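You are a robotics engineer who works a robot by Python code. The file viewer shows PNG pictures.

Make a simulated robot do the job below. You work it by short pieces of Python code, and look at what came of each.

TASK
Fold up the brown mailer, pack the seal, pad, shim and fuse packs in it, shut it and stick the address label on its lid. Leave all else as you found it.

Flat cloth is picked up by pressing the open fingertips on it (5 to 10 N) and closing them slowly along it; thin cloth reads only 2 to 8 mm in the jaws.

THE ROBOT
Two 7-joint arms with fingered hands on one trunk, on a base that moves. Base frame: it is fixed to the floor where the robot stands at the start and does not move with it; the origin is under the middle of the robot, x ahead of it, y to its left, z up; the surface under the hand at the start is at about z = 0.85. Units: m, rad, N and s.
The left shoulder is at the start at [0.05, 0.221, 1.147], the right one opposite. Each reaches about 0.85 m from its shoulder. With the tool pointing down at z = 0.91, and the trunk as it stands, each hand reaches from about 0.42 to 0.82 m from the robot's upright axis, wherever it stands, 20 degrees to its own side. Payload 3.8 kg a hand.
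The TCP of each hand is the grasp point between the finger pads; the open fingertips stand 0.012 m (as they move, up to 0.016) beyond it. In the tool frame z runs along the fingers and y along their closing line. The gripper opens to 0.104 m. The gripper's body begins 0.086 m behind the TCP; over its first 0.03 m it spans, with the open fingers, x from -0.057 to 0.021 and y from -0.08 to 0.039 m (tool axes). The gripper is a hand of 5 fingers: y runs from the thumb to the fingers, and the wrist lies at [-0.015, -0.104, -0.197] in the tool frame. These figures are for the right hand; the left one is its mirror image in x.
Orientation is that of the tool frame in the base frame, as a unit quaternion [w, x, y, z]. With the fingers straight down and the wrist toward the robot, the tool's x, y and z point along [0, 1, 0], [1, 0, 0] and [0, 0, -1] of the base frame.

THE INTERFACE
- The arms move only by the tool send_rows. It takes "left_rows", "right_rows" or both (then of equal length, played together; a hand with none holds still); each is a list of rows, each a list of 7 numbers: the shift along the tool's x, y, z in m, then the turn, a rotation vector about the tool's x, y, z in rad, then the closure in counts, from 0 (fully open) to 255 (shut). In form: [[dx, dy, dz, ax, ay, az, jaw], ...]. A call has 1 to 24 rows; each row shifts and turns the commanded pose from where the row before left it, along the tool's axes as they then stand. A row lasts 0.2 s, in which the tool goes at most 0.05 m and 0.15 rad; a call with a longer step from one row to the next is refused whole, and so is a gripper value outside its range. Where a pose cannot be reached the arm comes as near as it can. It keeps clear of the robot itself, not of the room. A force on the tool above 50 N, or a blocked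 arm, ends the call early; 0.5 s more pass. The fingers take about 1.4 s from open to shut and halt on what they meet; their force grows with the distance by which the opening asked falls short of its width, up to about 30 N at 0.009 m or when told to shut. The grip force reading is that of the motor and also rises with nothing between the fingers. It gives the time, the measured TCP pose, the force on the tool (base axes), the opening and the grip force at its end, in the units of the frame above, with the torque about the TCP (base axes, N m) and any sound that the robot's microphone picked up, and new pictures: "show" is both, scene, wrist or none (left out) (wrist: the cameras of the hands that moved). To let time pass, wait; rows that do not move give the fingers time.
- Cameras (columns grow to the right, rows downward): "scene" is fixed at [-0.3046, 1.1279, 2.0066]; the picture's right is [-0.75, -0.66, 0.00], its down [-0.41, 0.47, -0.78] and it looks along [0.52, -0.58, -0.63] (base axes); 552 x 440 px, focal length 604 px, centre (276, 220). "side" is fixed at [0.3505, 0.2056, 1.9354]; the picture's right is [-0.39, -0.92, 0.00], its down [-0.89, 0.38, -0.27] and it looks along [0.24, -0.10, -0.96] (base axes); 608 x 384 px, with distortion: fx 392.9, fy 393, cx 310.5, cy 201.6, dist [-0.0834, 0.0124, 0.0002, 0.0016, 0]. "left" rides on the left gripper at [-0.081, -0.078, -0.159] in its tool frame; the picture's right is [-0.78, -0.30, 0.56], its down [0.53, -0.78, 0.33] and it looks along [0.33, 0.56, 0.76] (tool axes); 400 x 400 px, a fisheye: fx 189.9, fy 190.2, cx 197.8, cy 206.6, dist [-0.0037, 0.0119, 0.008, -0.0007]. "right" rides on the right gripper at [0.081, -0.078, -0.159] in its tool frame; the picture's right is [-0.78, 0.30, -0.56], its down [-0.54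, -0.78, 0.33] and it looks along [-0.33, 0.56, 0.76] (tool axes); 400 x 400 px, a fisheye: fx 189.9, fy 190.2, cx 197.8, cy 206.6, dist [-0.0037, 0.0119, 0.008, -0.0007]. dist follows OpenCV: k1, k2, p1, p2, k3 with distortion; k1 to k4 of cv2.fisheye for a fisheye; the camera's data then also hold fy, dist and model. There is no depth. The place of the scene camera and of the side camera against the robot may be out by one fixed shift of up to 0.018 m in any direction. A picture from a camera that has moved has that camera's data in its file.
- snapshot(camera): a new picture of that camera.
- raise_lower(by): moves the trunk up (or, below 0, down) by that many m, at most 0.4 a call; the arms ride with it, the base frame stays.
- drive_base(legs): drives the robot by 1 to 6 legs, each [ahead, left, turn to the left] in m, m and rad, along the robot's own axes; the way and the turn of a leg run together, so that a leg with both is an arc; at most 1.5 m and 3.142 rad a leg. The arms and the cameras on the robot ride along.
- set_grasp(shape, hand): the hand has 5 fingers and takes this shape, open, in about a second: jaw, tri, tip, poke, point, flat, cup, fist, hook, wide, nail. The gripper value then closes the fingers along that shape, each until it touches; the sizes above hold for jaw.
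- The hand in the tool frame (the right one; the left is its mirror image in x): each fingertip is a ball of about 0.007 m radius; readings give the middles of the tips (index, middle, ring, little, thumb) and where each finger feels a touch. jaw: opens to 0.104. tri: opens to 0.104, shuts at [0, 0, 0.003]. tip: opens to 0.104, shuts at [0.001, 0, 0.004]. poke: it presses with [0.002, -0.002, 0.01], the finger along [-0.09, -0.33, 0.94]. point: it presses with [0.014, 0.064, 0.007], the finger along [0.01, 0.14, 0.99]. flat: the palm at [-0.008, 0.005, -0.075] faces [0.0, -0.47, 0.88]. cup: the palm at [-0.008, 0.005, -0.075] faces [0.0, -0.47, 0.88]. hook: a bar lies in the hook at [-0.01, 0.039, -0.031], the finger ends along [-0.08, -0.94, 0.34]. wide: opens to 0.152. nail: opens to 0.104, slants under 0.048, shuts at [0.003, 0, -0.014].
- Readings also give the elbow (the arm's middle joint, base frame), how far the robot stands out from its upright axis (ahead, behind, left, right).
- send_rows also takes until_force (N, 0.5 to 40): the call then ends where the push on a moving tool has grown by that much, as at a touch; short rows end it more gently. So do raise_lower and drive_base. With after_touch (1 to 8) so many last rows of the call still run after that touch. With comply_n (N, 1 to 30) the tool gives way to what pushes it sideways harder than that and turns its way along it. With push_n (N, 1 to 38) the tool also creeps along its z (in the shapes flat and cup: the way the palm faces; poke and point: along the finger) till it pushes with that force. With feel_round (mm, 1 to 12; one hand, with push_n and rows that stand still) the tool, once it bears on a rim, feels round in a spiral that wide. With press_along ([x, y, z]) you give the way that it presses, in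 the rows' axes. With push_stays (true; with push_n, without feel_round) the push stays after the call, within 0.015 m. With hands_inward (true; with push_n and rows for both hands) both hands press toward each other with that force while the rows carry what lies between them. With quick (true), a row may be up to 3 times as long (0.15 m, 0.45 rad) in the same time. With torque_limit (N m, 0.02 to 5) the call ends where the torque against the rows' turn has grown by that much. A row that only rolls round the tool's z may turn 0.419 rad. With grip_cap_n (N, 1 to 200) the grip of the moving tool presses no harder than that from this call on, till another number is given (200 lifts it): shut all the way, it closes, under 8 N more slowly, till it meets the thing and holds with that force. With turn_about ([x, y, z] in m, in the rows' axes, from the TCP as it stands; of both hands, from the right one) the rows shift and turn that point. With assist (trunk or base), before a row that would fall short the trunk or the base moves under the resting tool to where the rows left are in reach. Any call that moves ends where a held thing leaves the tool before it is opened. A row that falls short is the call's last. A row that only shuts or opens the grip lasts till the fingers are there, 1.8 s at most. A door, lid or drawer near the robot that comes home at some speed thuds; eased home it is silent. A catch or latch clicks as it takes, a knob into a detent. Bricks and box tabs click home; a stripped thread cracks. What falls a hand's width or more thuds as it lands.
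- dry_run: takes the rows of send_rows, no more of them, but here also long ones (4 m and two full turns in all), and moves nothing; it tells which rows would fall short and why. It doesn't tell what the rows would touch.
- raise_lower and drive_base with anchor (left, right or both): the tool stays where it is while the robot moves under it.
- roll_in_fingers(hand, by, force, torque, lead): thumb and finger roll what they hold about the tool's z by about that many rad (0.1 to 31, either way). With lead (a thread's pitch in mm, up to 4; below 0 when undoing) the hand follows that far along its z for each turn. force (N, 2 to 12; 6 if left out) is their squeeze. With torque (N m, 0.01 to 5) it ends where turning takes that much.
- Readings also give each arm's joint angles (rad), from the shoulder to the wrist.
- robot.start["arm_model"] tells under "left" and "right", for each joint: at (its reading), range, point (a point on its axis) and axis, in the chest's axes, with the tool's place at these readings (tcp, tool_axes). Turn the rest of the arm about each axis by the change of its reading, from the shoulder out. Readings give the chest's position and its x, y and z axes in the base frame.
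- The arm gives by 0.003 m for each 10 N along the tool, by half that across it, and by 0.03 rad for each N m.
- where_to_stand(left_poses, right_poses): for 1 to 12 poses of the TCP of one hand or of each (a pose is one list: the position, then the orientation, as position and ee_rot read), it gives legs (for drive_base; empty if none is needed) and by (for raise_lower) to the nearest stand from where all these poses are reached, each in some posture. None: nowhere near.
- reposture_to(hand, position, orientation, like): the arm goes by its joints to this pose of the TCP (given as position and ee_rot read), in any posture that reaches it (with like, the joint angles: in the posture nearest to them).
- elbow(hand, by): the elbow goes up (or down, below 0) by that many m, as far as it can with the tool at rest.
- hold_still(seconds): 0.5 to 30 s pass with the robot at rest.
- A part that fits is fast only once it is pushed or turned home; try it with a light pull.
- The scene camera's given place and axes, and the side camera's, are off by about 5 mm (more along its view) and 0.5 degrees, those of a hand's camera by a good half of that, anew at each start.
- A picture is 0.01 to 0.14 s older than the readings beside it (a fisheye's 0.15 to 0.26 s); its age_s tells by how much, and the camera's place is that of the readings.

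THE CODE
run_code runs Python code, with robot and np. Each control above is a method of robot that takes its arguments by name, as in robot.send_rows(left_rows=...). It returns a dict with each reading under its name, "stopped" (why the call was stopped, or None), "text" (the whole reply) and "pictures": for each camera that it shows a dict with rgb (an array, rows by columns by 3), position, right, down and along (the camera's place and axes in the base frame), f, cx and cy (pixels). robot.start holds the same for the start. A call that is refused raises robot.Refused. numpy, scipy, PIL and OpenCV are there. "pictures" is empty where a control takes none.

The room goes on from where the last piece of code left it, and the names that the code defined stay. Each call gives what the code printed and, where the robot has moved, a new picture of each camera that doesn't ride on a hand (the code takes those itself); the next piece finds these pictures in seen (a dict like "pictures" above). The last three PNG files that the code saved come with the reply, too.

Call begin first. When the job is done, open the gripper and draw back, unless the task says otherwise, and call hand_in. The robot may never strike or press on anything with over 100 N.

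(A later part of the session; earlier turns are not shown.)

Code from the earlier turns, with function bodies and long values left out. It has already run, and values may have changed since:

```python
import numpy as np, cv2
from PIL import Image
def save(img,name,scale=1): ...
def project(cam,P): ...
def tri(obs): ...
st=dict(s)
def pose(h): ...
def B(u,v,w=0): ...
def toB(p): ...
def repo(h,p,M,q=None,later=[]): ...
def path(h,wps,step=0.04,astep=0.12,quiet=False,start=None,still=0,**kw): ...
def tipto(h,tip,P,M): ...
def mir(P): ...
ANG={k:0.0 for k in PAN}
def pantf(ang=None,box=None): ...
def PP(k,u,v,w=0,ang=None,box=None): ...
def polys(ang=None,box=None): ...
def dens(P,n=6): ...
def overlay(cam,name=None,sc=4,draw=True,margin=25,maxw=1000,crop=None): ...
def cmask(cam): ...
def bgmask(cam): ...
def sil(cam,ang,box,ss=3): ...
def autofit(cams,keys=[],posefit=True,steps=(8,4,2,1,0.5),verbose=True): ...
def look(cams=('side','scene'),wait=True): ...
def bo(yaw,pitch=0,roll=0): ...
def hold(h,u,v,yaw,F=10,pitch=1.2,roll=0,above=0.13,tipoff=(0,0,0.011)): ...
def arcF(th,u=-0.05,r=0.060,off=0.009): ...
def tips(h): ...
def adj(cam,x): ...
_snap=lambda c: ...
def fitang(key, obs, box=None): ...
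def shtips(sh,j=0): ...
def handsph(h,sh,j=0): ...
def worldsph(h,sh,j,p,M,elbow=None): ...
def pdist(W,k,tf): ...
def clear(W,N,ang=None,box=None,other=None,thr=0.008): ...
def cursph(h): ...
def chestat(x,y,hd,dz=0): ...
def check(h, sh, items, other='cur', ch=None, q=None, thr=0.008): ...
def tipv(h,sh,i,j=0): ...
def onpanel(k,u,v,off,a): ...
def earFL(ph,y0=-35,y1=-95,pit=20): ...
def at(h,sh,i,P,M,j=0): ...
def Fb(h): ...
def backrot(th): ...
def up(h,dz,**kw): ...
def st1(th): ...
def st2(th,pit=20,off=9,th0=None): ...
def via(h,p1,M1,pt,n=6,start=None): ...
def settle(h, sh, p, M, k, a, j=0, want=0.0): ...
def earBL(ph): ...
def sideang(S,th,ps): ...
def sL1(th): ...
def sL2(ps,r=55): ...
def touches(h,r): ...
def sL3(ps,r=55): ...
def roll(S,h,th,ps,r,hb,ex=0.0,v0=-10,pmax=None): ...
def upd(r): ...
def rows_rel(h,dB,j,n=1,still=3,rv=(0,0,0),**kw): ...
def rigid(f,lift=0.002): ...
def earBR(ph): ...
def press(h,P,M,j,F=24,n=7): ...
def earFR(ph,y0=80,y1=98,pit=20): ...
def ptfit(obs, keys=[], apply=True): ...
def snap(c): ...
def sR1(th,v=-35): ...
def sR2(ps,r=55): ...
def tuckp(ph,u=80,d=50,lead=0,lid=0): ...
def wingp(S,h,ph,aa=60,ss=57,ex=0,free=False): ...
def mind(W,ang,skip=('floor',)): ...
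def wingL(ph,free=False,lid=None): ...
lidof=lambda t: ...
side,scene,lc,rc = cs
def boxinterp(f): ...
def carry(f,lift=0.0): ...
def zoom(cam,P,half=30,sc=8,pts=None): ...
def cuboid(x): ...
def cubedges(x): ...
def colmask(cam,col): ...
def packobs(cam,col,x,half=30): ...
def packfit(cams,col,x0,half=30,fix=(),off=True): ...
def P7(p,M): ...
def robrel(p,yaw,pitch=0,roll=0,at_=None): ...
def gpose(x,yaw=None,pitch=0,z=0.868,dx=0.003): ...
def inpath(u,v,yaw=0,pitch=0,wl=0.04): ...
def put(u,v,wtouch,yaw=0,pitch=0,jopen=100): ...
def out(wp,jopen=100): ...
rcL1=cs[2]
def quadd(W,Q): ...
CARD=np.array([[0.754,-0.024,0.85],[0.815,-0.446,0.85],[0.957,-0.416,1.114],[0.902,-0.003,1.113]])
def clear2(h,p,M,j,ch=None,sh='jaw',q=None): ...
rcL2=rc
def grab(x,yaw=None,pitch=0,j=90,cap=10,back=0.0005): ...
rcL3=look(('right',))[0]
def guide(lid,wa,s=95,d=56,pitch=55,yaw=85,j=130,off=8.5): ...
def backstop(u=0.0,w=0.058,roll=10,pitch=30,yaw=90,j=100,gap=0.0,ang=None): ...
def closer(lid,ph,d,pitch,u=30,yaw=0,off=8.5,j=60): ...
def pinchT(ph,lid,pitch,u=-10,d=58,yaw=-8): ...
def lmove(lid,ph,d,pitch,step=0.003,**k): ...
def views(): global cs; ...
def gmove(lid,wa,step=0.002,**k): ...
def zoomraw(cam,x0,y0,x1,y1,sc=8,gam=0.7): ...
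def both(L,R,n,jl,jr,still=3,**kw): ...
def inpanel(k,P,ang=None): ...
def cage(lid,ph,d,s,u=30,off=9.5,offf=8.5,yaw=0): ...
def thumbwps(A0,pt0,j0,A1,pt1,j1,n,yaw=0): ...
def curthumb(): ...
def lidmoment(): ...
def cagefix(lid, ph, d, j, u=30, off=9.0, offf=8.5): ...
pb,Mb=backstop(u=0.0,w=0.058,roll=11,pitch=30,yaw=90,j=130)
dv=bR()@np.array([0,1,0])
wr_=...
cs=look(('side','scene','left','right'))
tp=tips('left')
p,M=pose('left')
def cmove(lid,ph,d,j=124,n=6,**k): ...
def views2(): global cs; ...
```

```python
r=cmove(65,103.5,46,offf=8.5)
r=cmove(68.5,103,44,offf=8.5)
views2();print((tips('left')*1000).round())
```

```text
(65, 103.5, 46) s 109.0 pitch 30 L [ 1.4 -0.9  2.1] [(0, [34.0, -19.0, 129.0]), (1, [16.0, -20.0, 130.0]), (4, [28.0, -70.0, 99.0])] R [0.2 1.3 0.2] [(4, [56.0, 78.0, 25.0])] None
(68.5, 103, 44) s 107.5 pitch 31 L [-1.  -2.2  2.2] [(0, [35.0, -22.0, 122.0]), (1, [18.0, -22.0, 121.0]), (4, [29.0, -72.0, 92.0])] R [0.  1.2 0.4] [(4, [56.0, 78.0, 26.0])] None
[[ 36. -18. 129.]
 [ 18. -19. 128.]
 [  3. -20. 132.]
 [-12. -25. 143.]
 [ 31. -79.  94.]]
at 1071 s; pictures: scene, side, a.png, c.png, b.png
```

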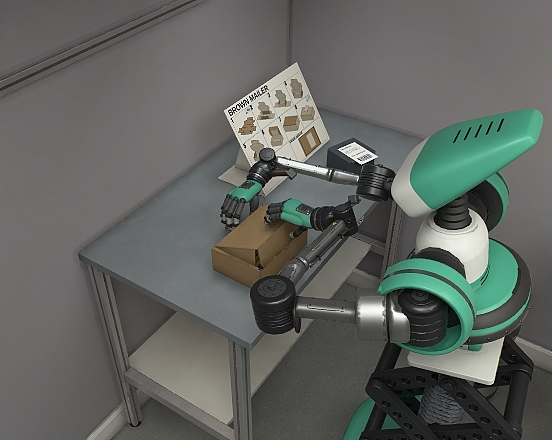

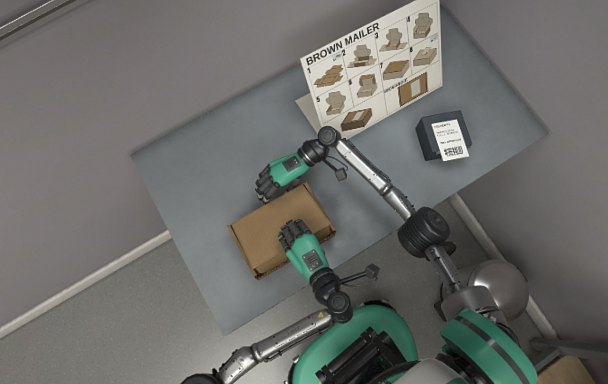

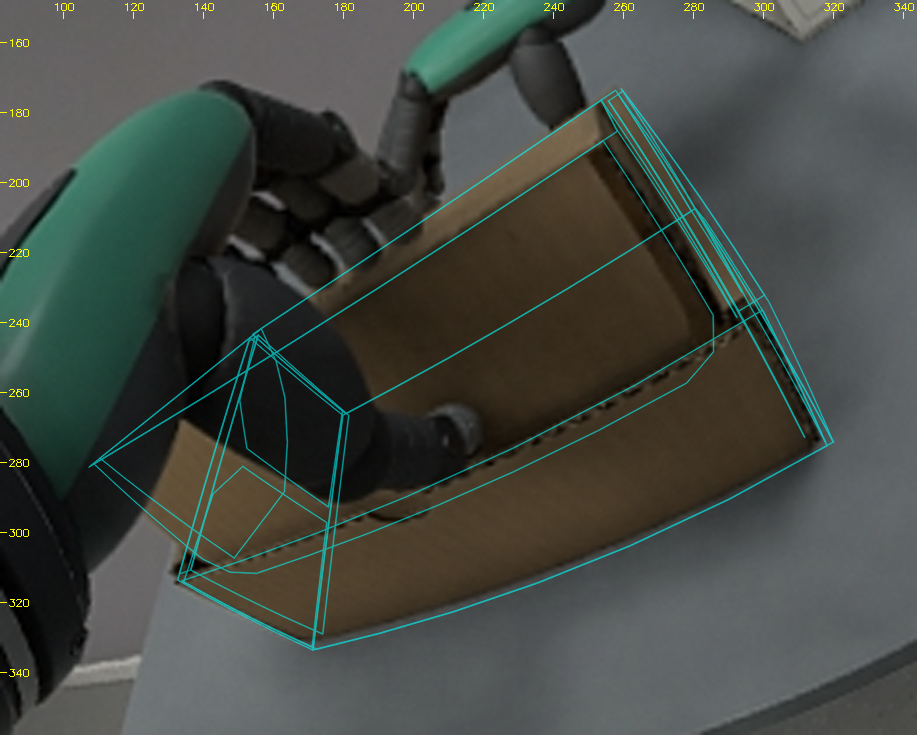

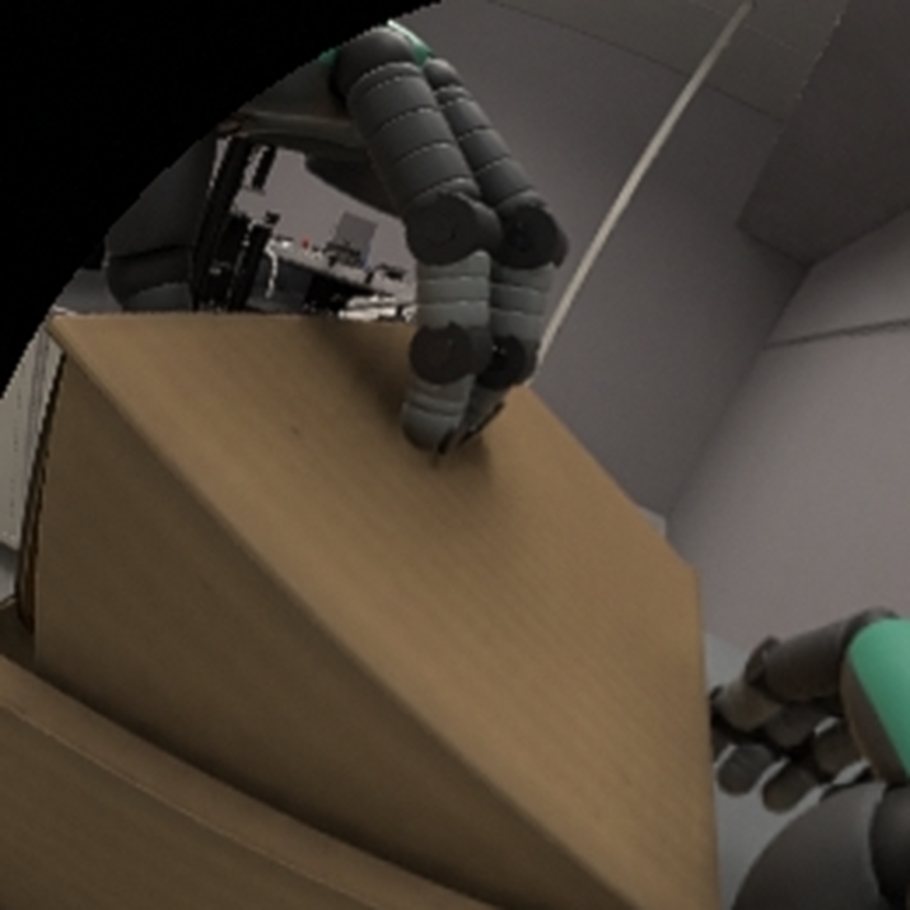

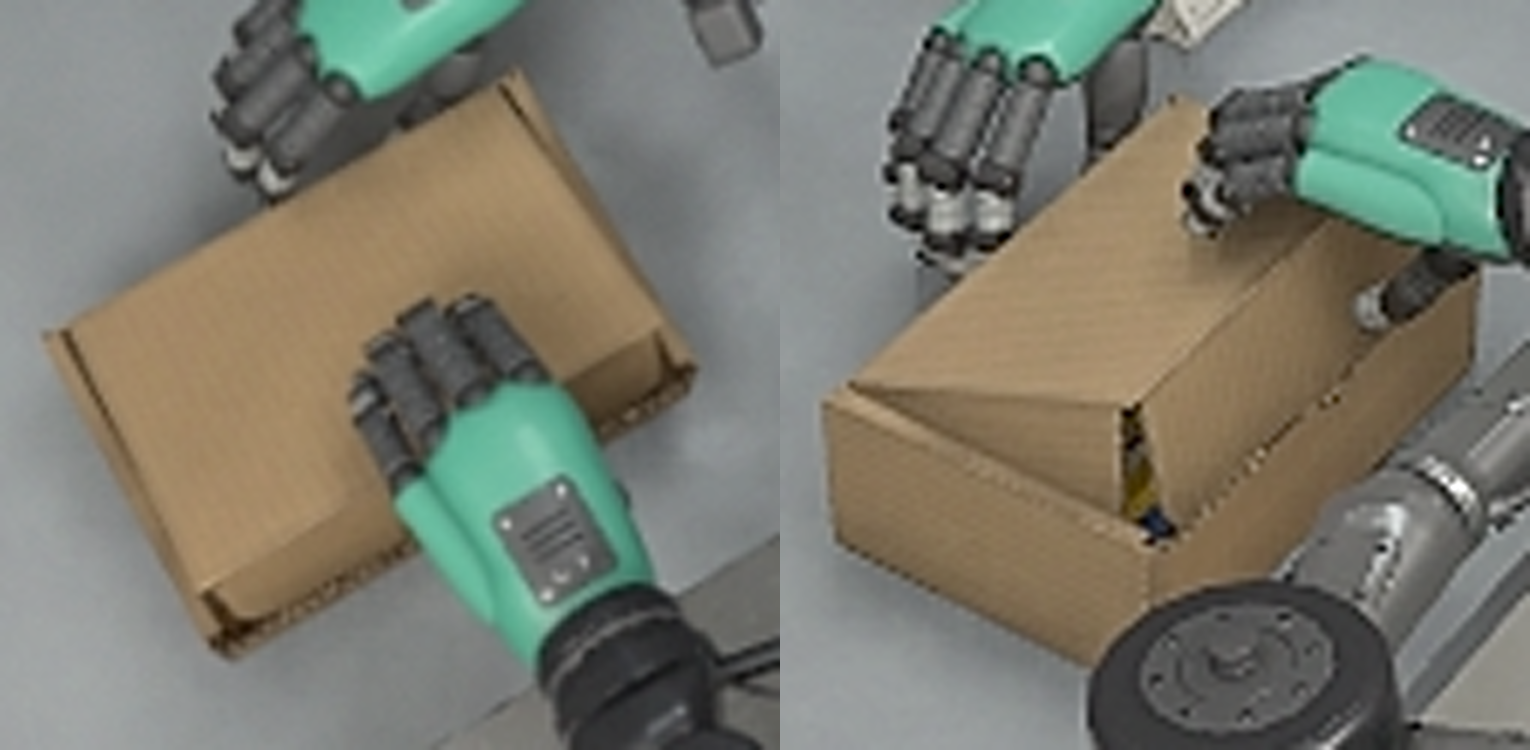

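```python
def lidpress(lid,s,pitch=30,u=18,j=124,off=8.5,yaw=0):
    return at('left','jaw',1,onpanel('lid',u,156+s,off,{'lid':lid}),bo(yaw,pitch),j)
def pmove(lid,s,n=6,**k):
    r=path('left',[(*lidpress(lid,s,**k),124,n)],still=3,quiet=True)
    print((lid,s),'L',Fb('left'),touches('left',r),'R',Fb('right'),r['stopped'],'moment',lidmoment());ANG.update(lid=lid);return r
r=pmove(69,122)
r=pmove(70,136)
for lid in (75,80,85):
    r=pmove(lid,136)
ANG['tuck']=92
views2()
```

```text
(69, 122) L [0.6 1.1 1.4] [(0, [35.0, -35.0, 127.0]), (1, [18.0, -33.0, 126.0])] R [-0.1 -0.3 -0.1] None moment 0.24
(70, 136) L [0.  0.9 1.1] [(0, [34.0, -49.0, 130.0]), (1, [17.0, -49.0, 131.0])] R [-0.2 -0.1  0.1] None moment 0.22
(75, 136) L [-1.   0.8  2. ] [(0, [36.0, -52.0, 120.0]), (1, [17.0, -49.0, 120.0])] R [0.  0.4 0.3] None moment 0.35
(80, 136) L [0.3 0.8 1.9] [(0, [33.0, -55.0, 106.0]), (1, [15.0, -52.0, 107.0])] R [ 0.1  0.4 -0.2] None moment 0.3
(85, 136) L [-0.7  0.5  1.7] [(1, [16.0, -56.0, 94.0])] R [0.1 0.1 0.2] None moment 0.24
at 1081 s; pictures: scene, side, a.png, c.png, b.png
```

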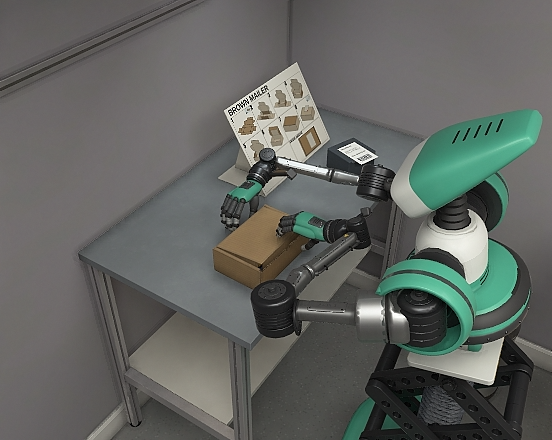

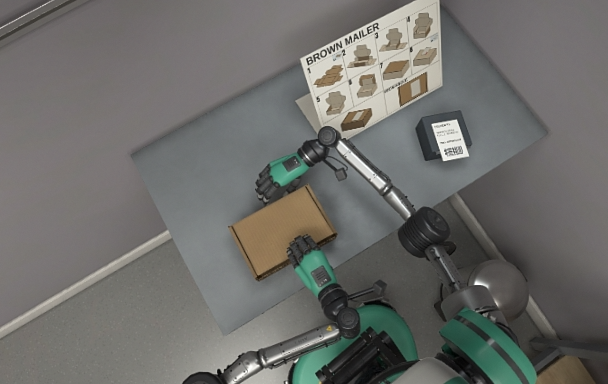

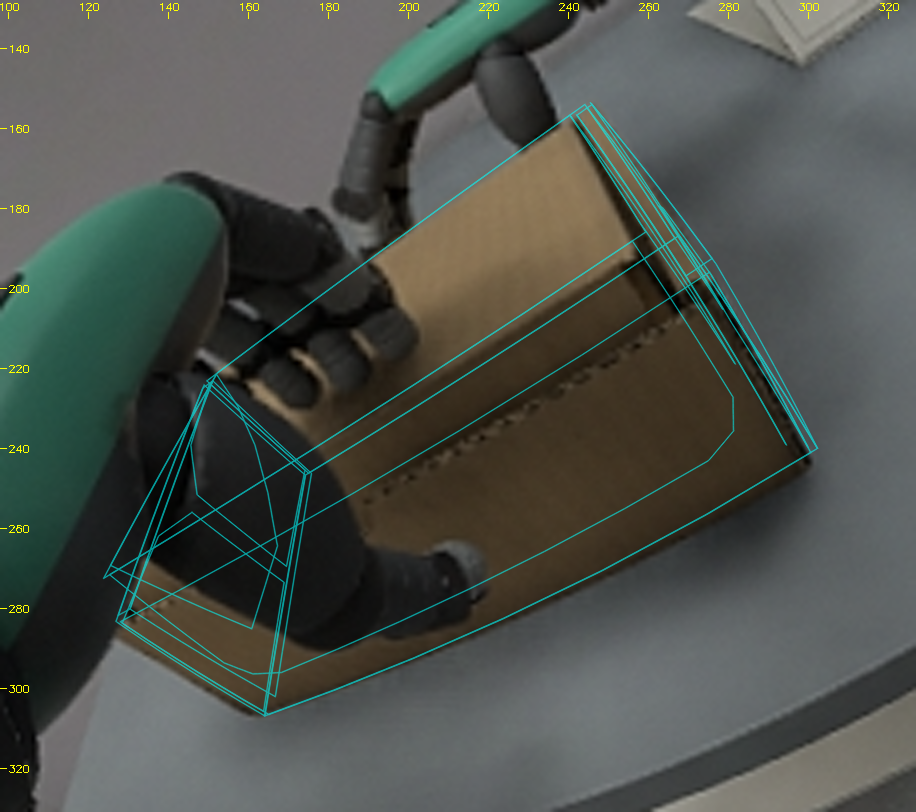

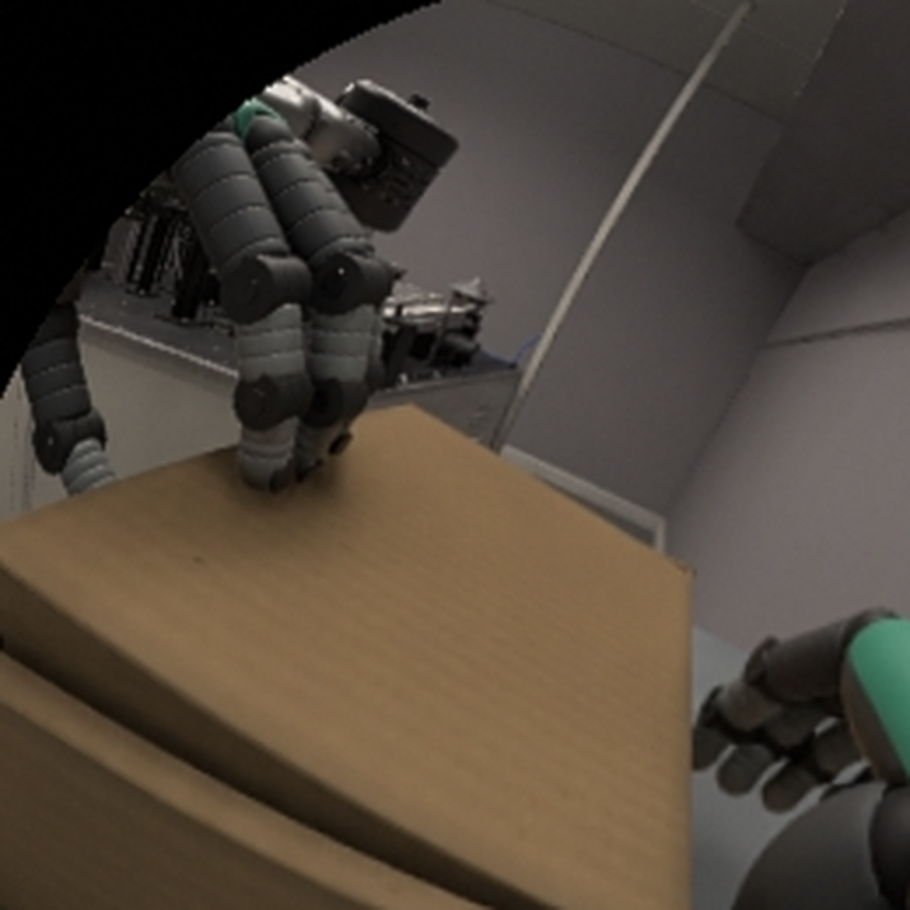

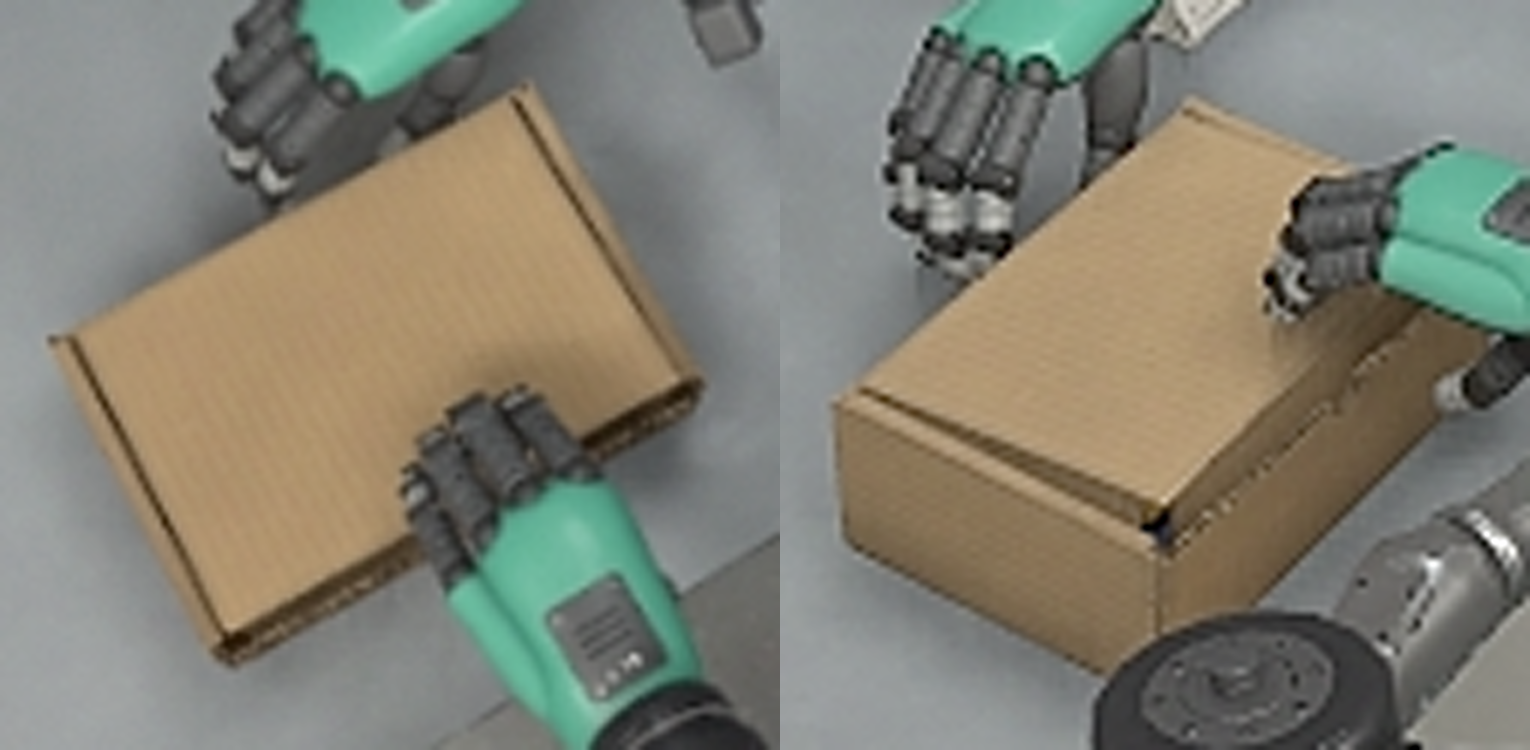

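```python
for i in range(8):
    r=rows_rel('left',(0,0,-0.003),124,n=2,still=3)
    if Fb('left')[2]>5: break
r=upd(robot.hold_still(seconds=5));print(Fb('left'),(tips('left')*1000).round())
ANG.update(lid=91)
views2()
```

```text
124 F [-0.1 -0.4  1.3] gap 0.0532 0.0 tcp [ 29. -89.  86.] [(1, [17.0, -54.0, 92.0])] None
124 F [ 0.3 -0.4  1. ] gap 0.0544 0.0 tcp [ 31. -89.  83.] [(1, [16.0, -55.0, 90.0])] None
124 F [-0.3 -0.5  1.1] gap 0.0536 0.0 tcp [ 30. -89.  78.] [(1, [17.0, -54.0, 84.0])] None
124 F [ 0.3 -0.2  1.2] gap 0.0536 0.0 tcp [ 30. -88.  75.] [(1, [18.0, -53.0, 82.0])] None
124 F [ 0.1 -0.3  1.5] gap 0.0536 0.0 tcp [ 30. -88.  73.] [(1, [18.0, -54.0, 78.0])] None
124 F [-0.3 -0.4  2.2] gap 0.0536 0.0 tcp [ 31. -88.  70.] [(1, [19.0, -53.0, 76.0])] None
124 F [-0.8 -1.3  7. ] gap 0.0546 0.1 tcp [ 31. -89.  70.] [(1, [19.0, -54.0, 77.0])] None
[-0.2 -0.4  7.9] [[  36.  -57.   85.]
 [  19.  -58.   84.]
 [   3.  -58.   88.]
 [ -12.  -64.   99.]
 [  31. -118.   50.]]
at 1095 s; pictures: scene, side, a.png, c.png, b.png
```

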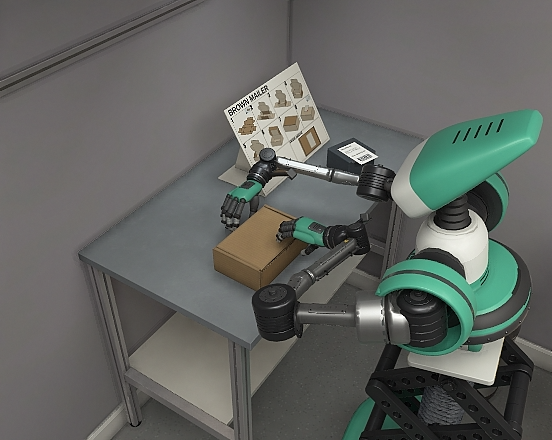

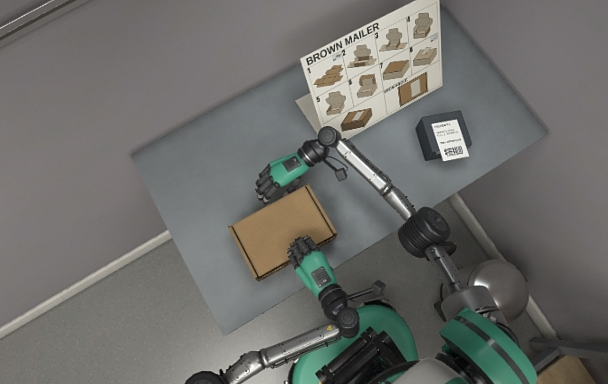

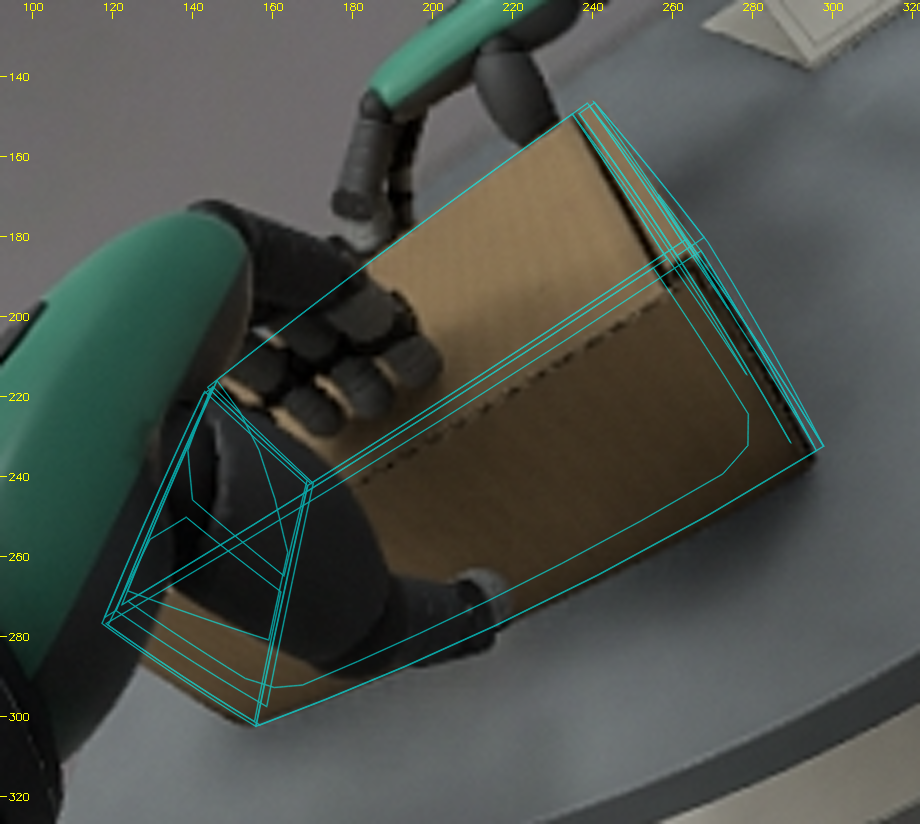

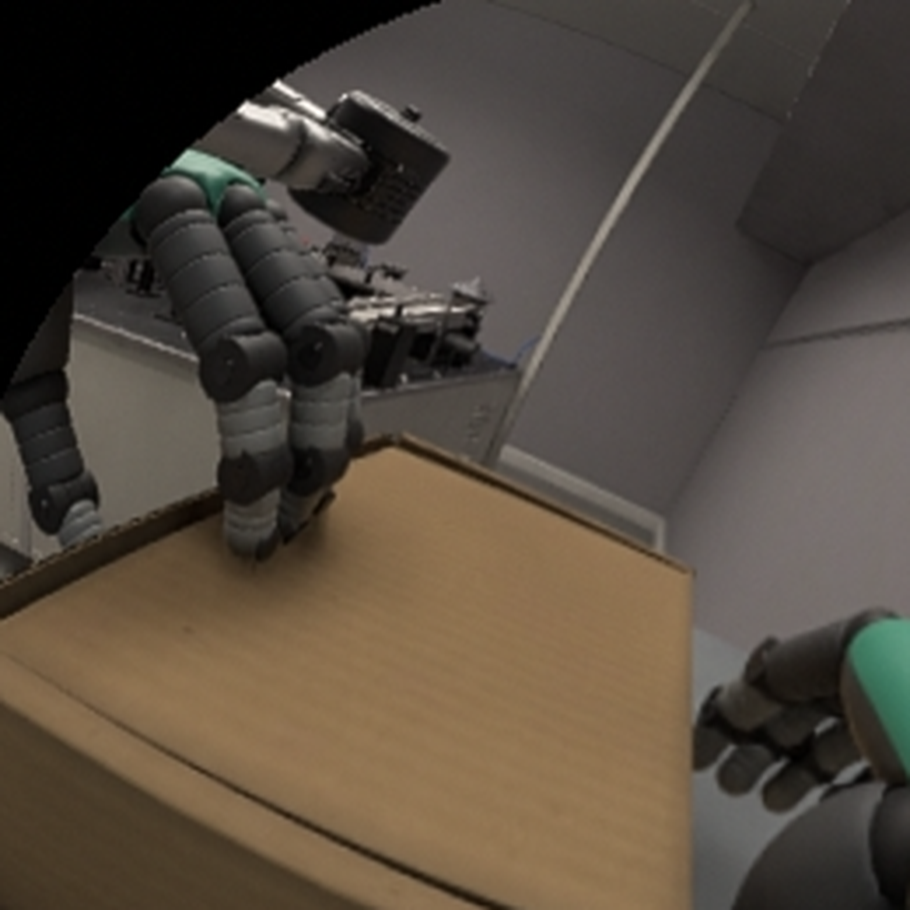

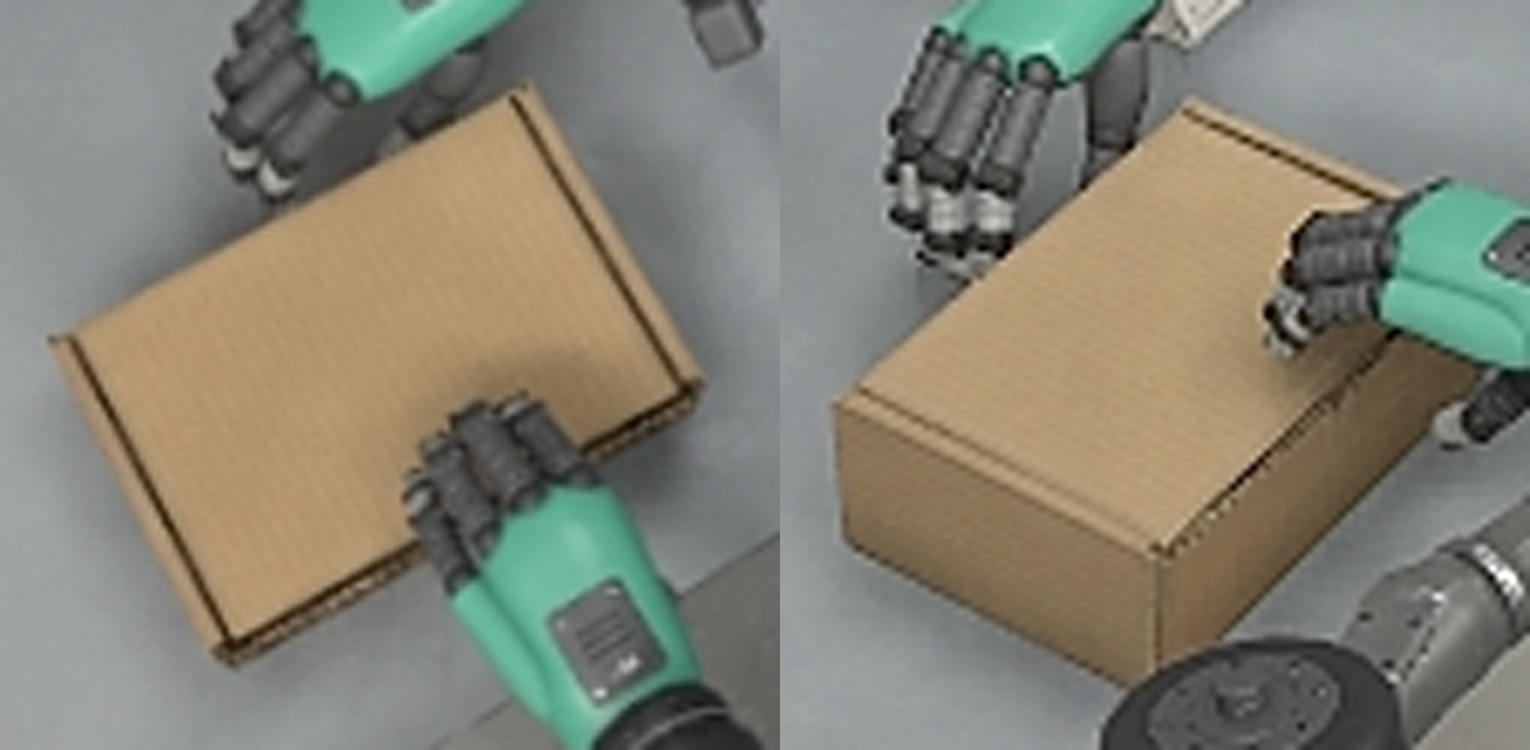

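```python
r=upd(robot.hold_still(seconds=20))
for i in range(8):
    r=rows_rel('left',(0,0,0.003),124,n=2,still=3)
    if i>2 and not touches('left',r): break
r=rows_rel('left',(0,0,0.012),124,n=2,still=3)
r=upd(robot.hold_still(seconds=3))
views2()
```

```text
124 F [0.  1.1 4.8] gap 0.0533 0.1 tcp [ 30. -86.  72.] [(1, [19.0, -52.0, 78.0])] None
124 F [-0.2  0.2  0.7] gap 0.0532 0.0 tcp [ 31. -88.  73.] [] None
124 F [-0.2 -0.6  0.3] gap 0.0535 0.0 tcp [ 30. -87.  75.] [] None
124 F [-0.2  0.3 -0.1] gap 0.0535 0.0 tcp [ 30. -88.  79.] [] None
124 F [-0.1  0.1  0.1] gap 0.0535 0.0 tcp [ 31. -89.  91.] [] None
at 1125 s; pictures: scene, side, a.png, c.png, b.png
```

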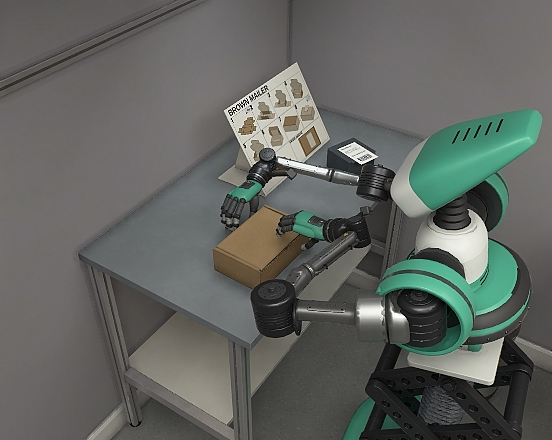

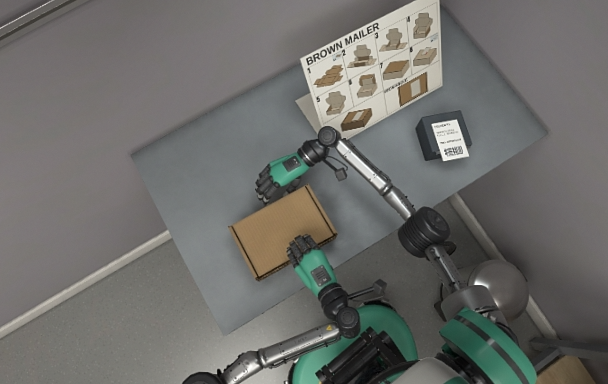

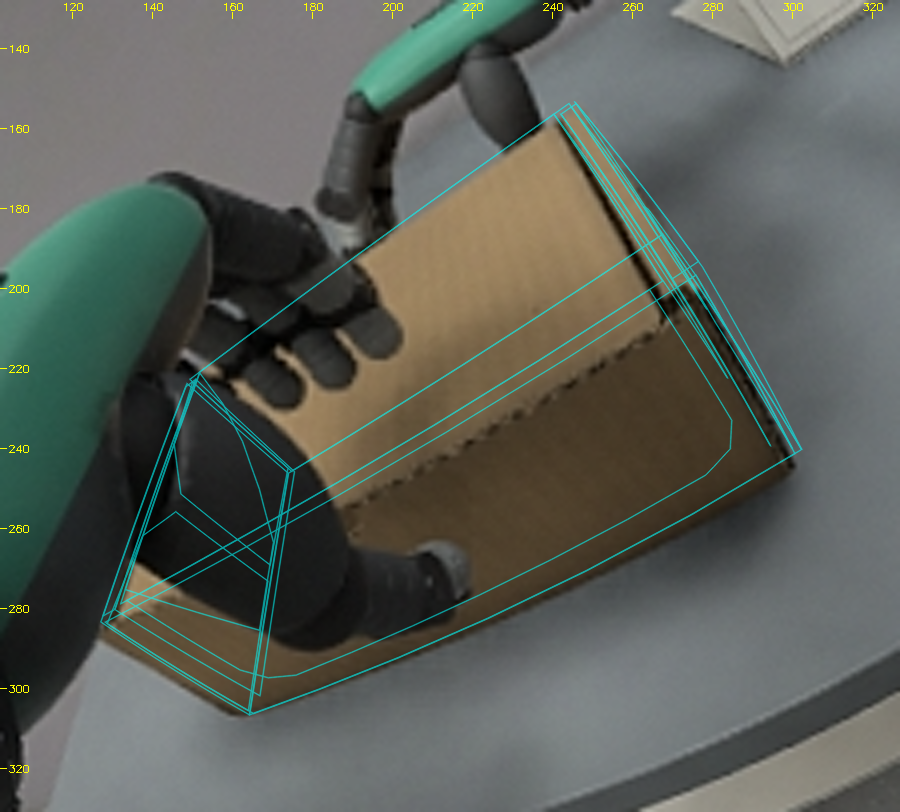

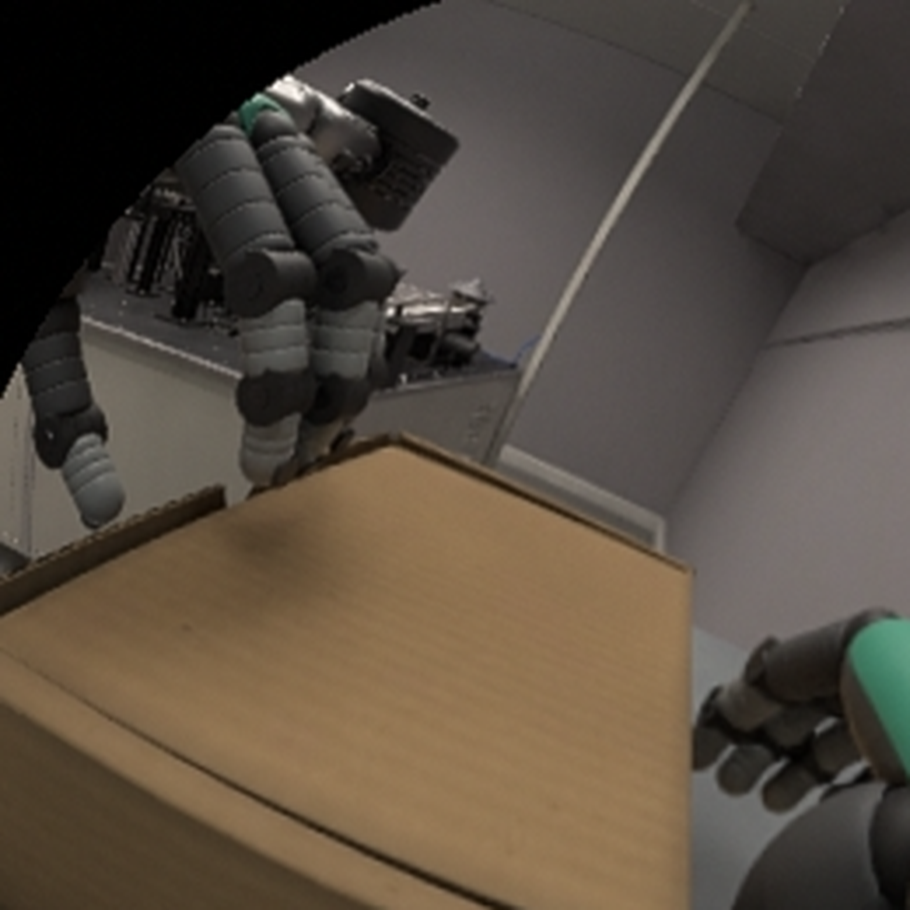

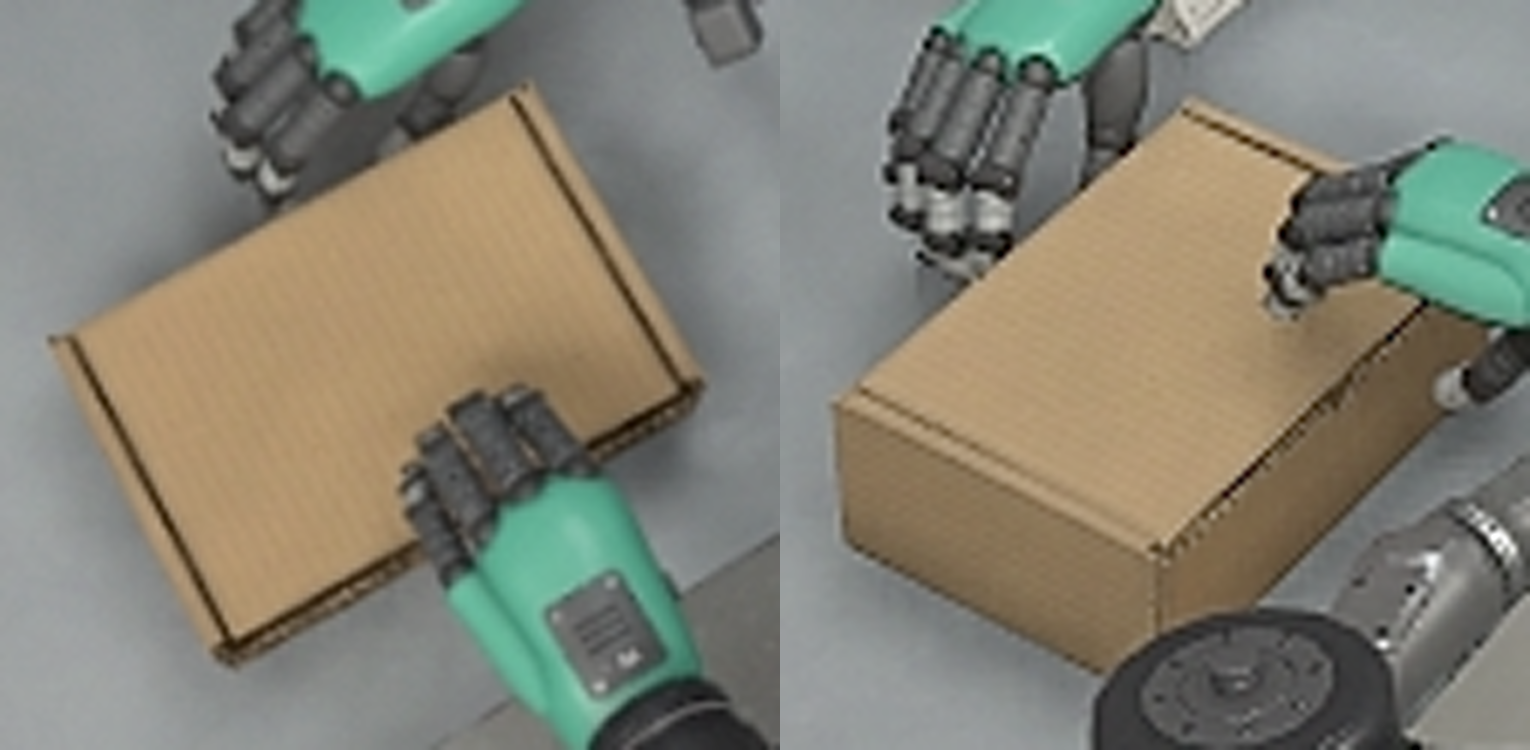

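```python
ANG.update(lid=92,tuck=86,wR=89,wL=89)
p,M=pose('right')
r=path('right',[(p+0.012*dv,M,130),wr_[3]],step=0.012,astep=0.06,quiet=True)
r=path('right',[wr_[2],(B(0.20,0.05,0.15),bo(80,35,0),130),(B(0.27,-0.04,0.19),bo(40,20),130)],step=0.025,still=1)
p,M=pose('left')
r=path('left',[(p+[0,0,0.05],M,124),(B(-0.15,-0.08,0.19),bo(0,25),60),(B(-0.33,-0.06,0.19),bo(0,20),60)],step=0.03,still=2)
cs=look(('side','scene','left','right'));autofit(cs[:2],[])
overlay(cs[0],'a.png');overlay(cs[1],'b.png');save(cs[3]['rgb'],'c.png',2.2);print(st['right_joint angles'],st['left_joint angles'])
```

```text
> right joints allow a turn about the tool's z of: [0.524, -2.967]
right p [ 0.5686 -0.0802  1.0387] z [ 0.23  0.26 -0.94] y [0.63 0.69 0.35] F [-0.6, 0.7, 0.0] gap 0.0507 gf 0.1
  > left joints allow a turn about the tool's z of: [3.491, -2.269]
left p [0.4672 0.5104 1.0416] z [ 0.34  0.05 -0.94] y [0.93 0.13 0.34] F [0.5, -0.8, -0.3] gap 0.0793 gf 0.0
fit 6059->5540 {'c': array([0.5654, 0.1917, 0.85  ]), 'a': np.float64(5.900000000000001)} T [0.2756 0.1446] {'front': 90, 'back': 89, 'eFR': 90, 'eFL': 90, 'eBR': 90, 'eBL': 90, 'lid': 92, 'tuck': 86, 'wR': 89, 'wL': 89, 'sR': 90, 'sL': 90, 'tR': 90, 'tL': 90, 'iR': 90, 'iL': 90}
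[0.705, 2.054, -0.595, 2.129, 2.517, -0.452, -0.707] [1.548, 1.447, -1.185, 2.218, 1.026, -0.963, 0.791]
at 1134 s; pictures: scene, side, a.png, b.png, c.png
```

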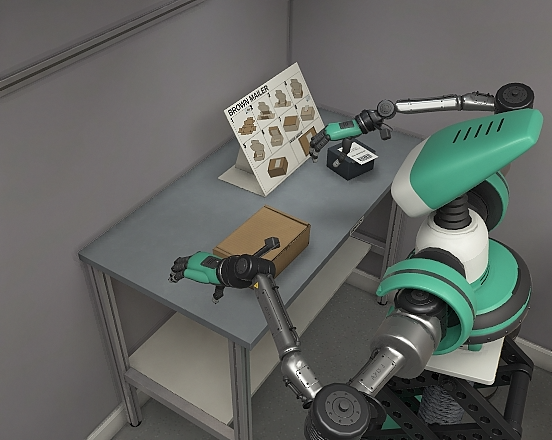

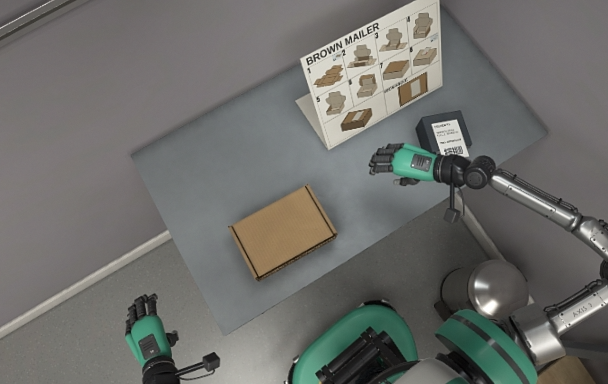

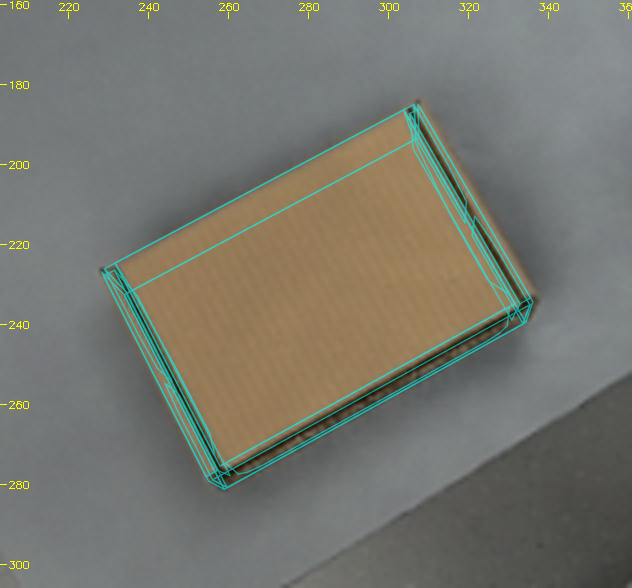

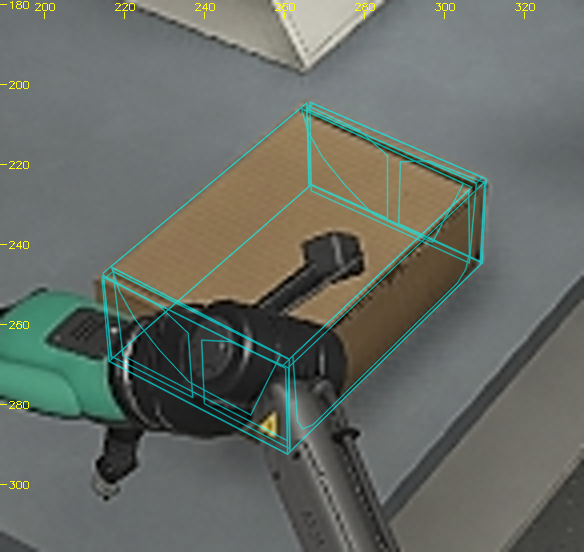

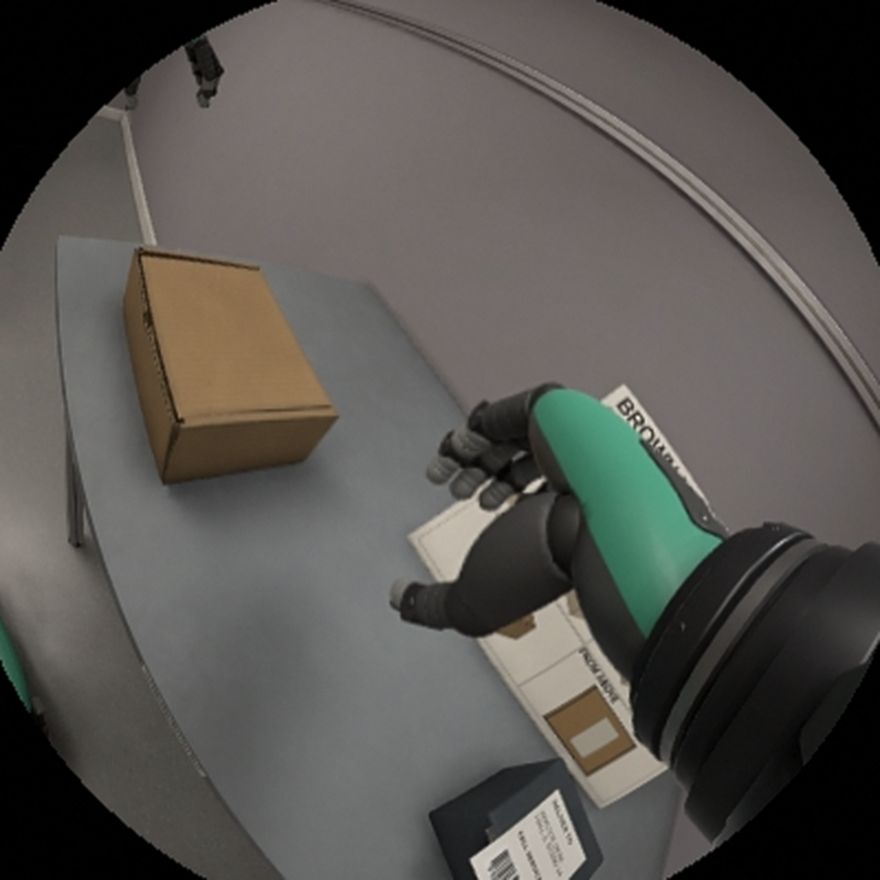

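```python
def rectify(cam,o,e1,e2,a0,a1,b0,b1,res):
    A,Bb=np.meshgrid(np.arange(a0,a1,res),np.arange(b1,b0,-res))
    P=o+A.ravel()[:,None]*e1+Bb.ravel()[:,None]*e2;uv=project(cam,P).astype(np.float32)-0.5
    return cv2.remap(cam['rgb'],uv[:,0].reshape(A.shape),uv[:,1].reshape(A.shape),cv2.INTER_CUBIC)
e1=CARD[1]-CARD[0];e1/=np.linalg.norm(e1);e2=CARD[3]-CARD[0];e2-=e1*(e2@e1);e2/=np.linalg.norm(e2)
ims=[rectify(c,CARD[0],e1,e2,0.21,0.43,0.0,0.125,0.00022) for c in (rcL1,rcL2)]
Image.fromarray(np.vstack(ims)).save('a.png')
Image.fromarray(np.hstack([zoom(side,(0.64,-0.35,0.92),40,8),zoom(scene,(0.64,-0.35,0.92),40,8)])).save('b.png')
for nm,obs in {'BL':[(rcL1,86,518),(rcL2,149,464),(rcL3,453,377)],'BR':[(rcL1,197,580),(rcL2,241,560),(rcL3,529,452)],'FR':[(rcL1,114,780),(rcL2,100,723)],'FL':[(rcL2,-2,607),(rcL3,348,476)]}.items():
    print(nm,tri([(c,u/2.5,v/2.5) for c,u,v in obs]))
```

```text
BL (array([ 0.6882, -0.3099,  0.9206]), [0.0013037576365768093, 0.0008378675763236518, 0.0004943252566710767])
BR (array([ 0.6744, -0.3837,  0.9204]), [0.0008716021192578363, 0.0010094189000995405, 0.00019335957300188402])
FR (array([ 0.5639, -0.3632,  0.9316]), [0.0003357599753091314, 0.0003357599753090307])
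FL (array([ 0.5793, -0.2865,  0.9167]), [0.0004734579013462075, 0.00047345790134593034])
at 1134 s; pictures: a.png, b.png
```

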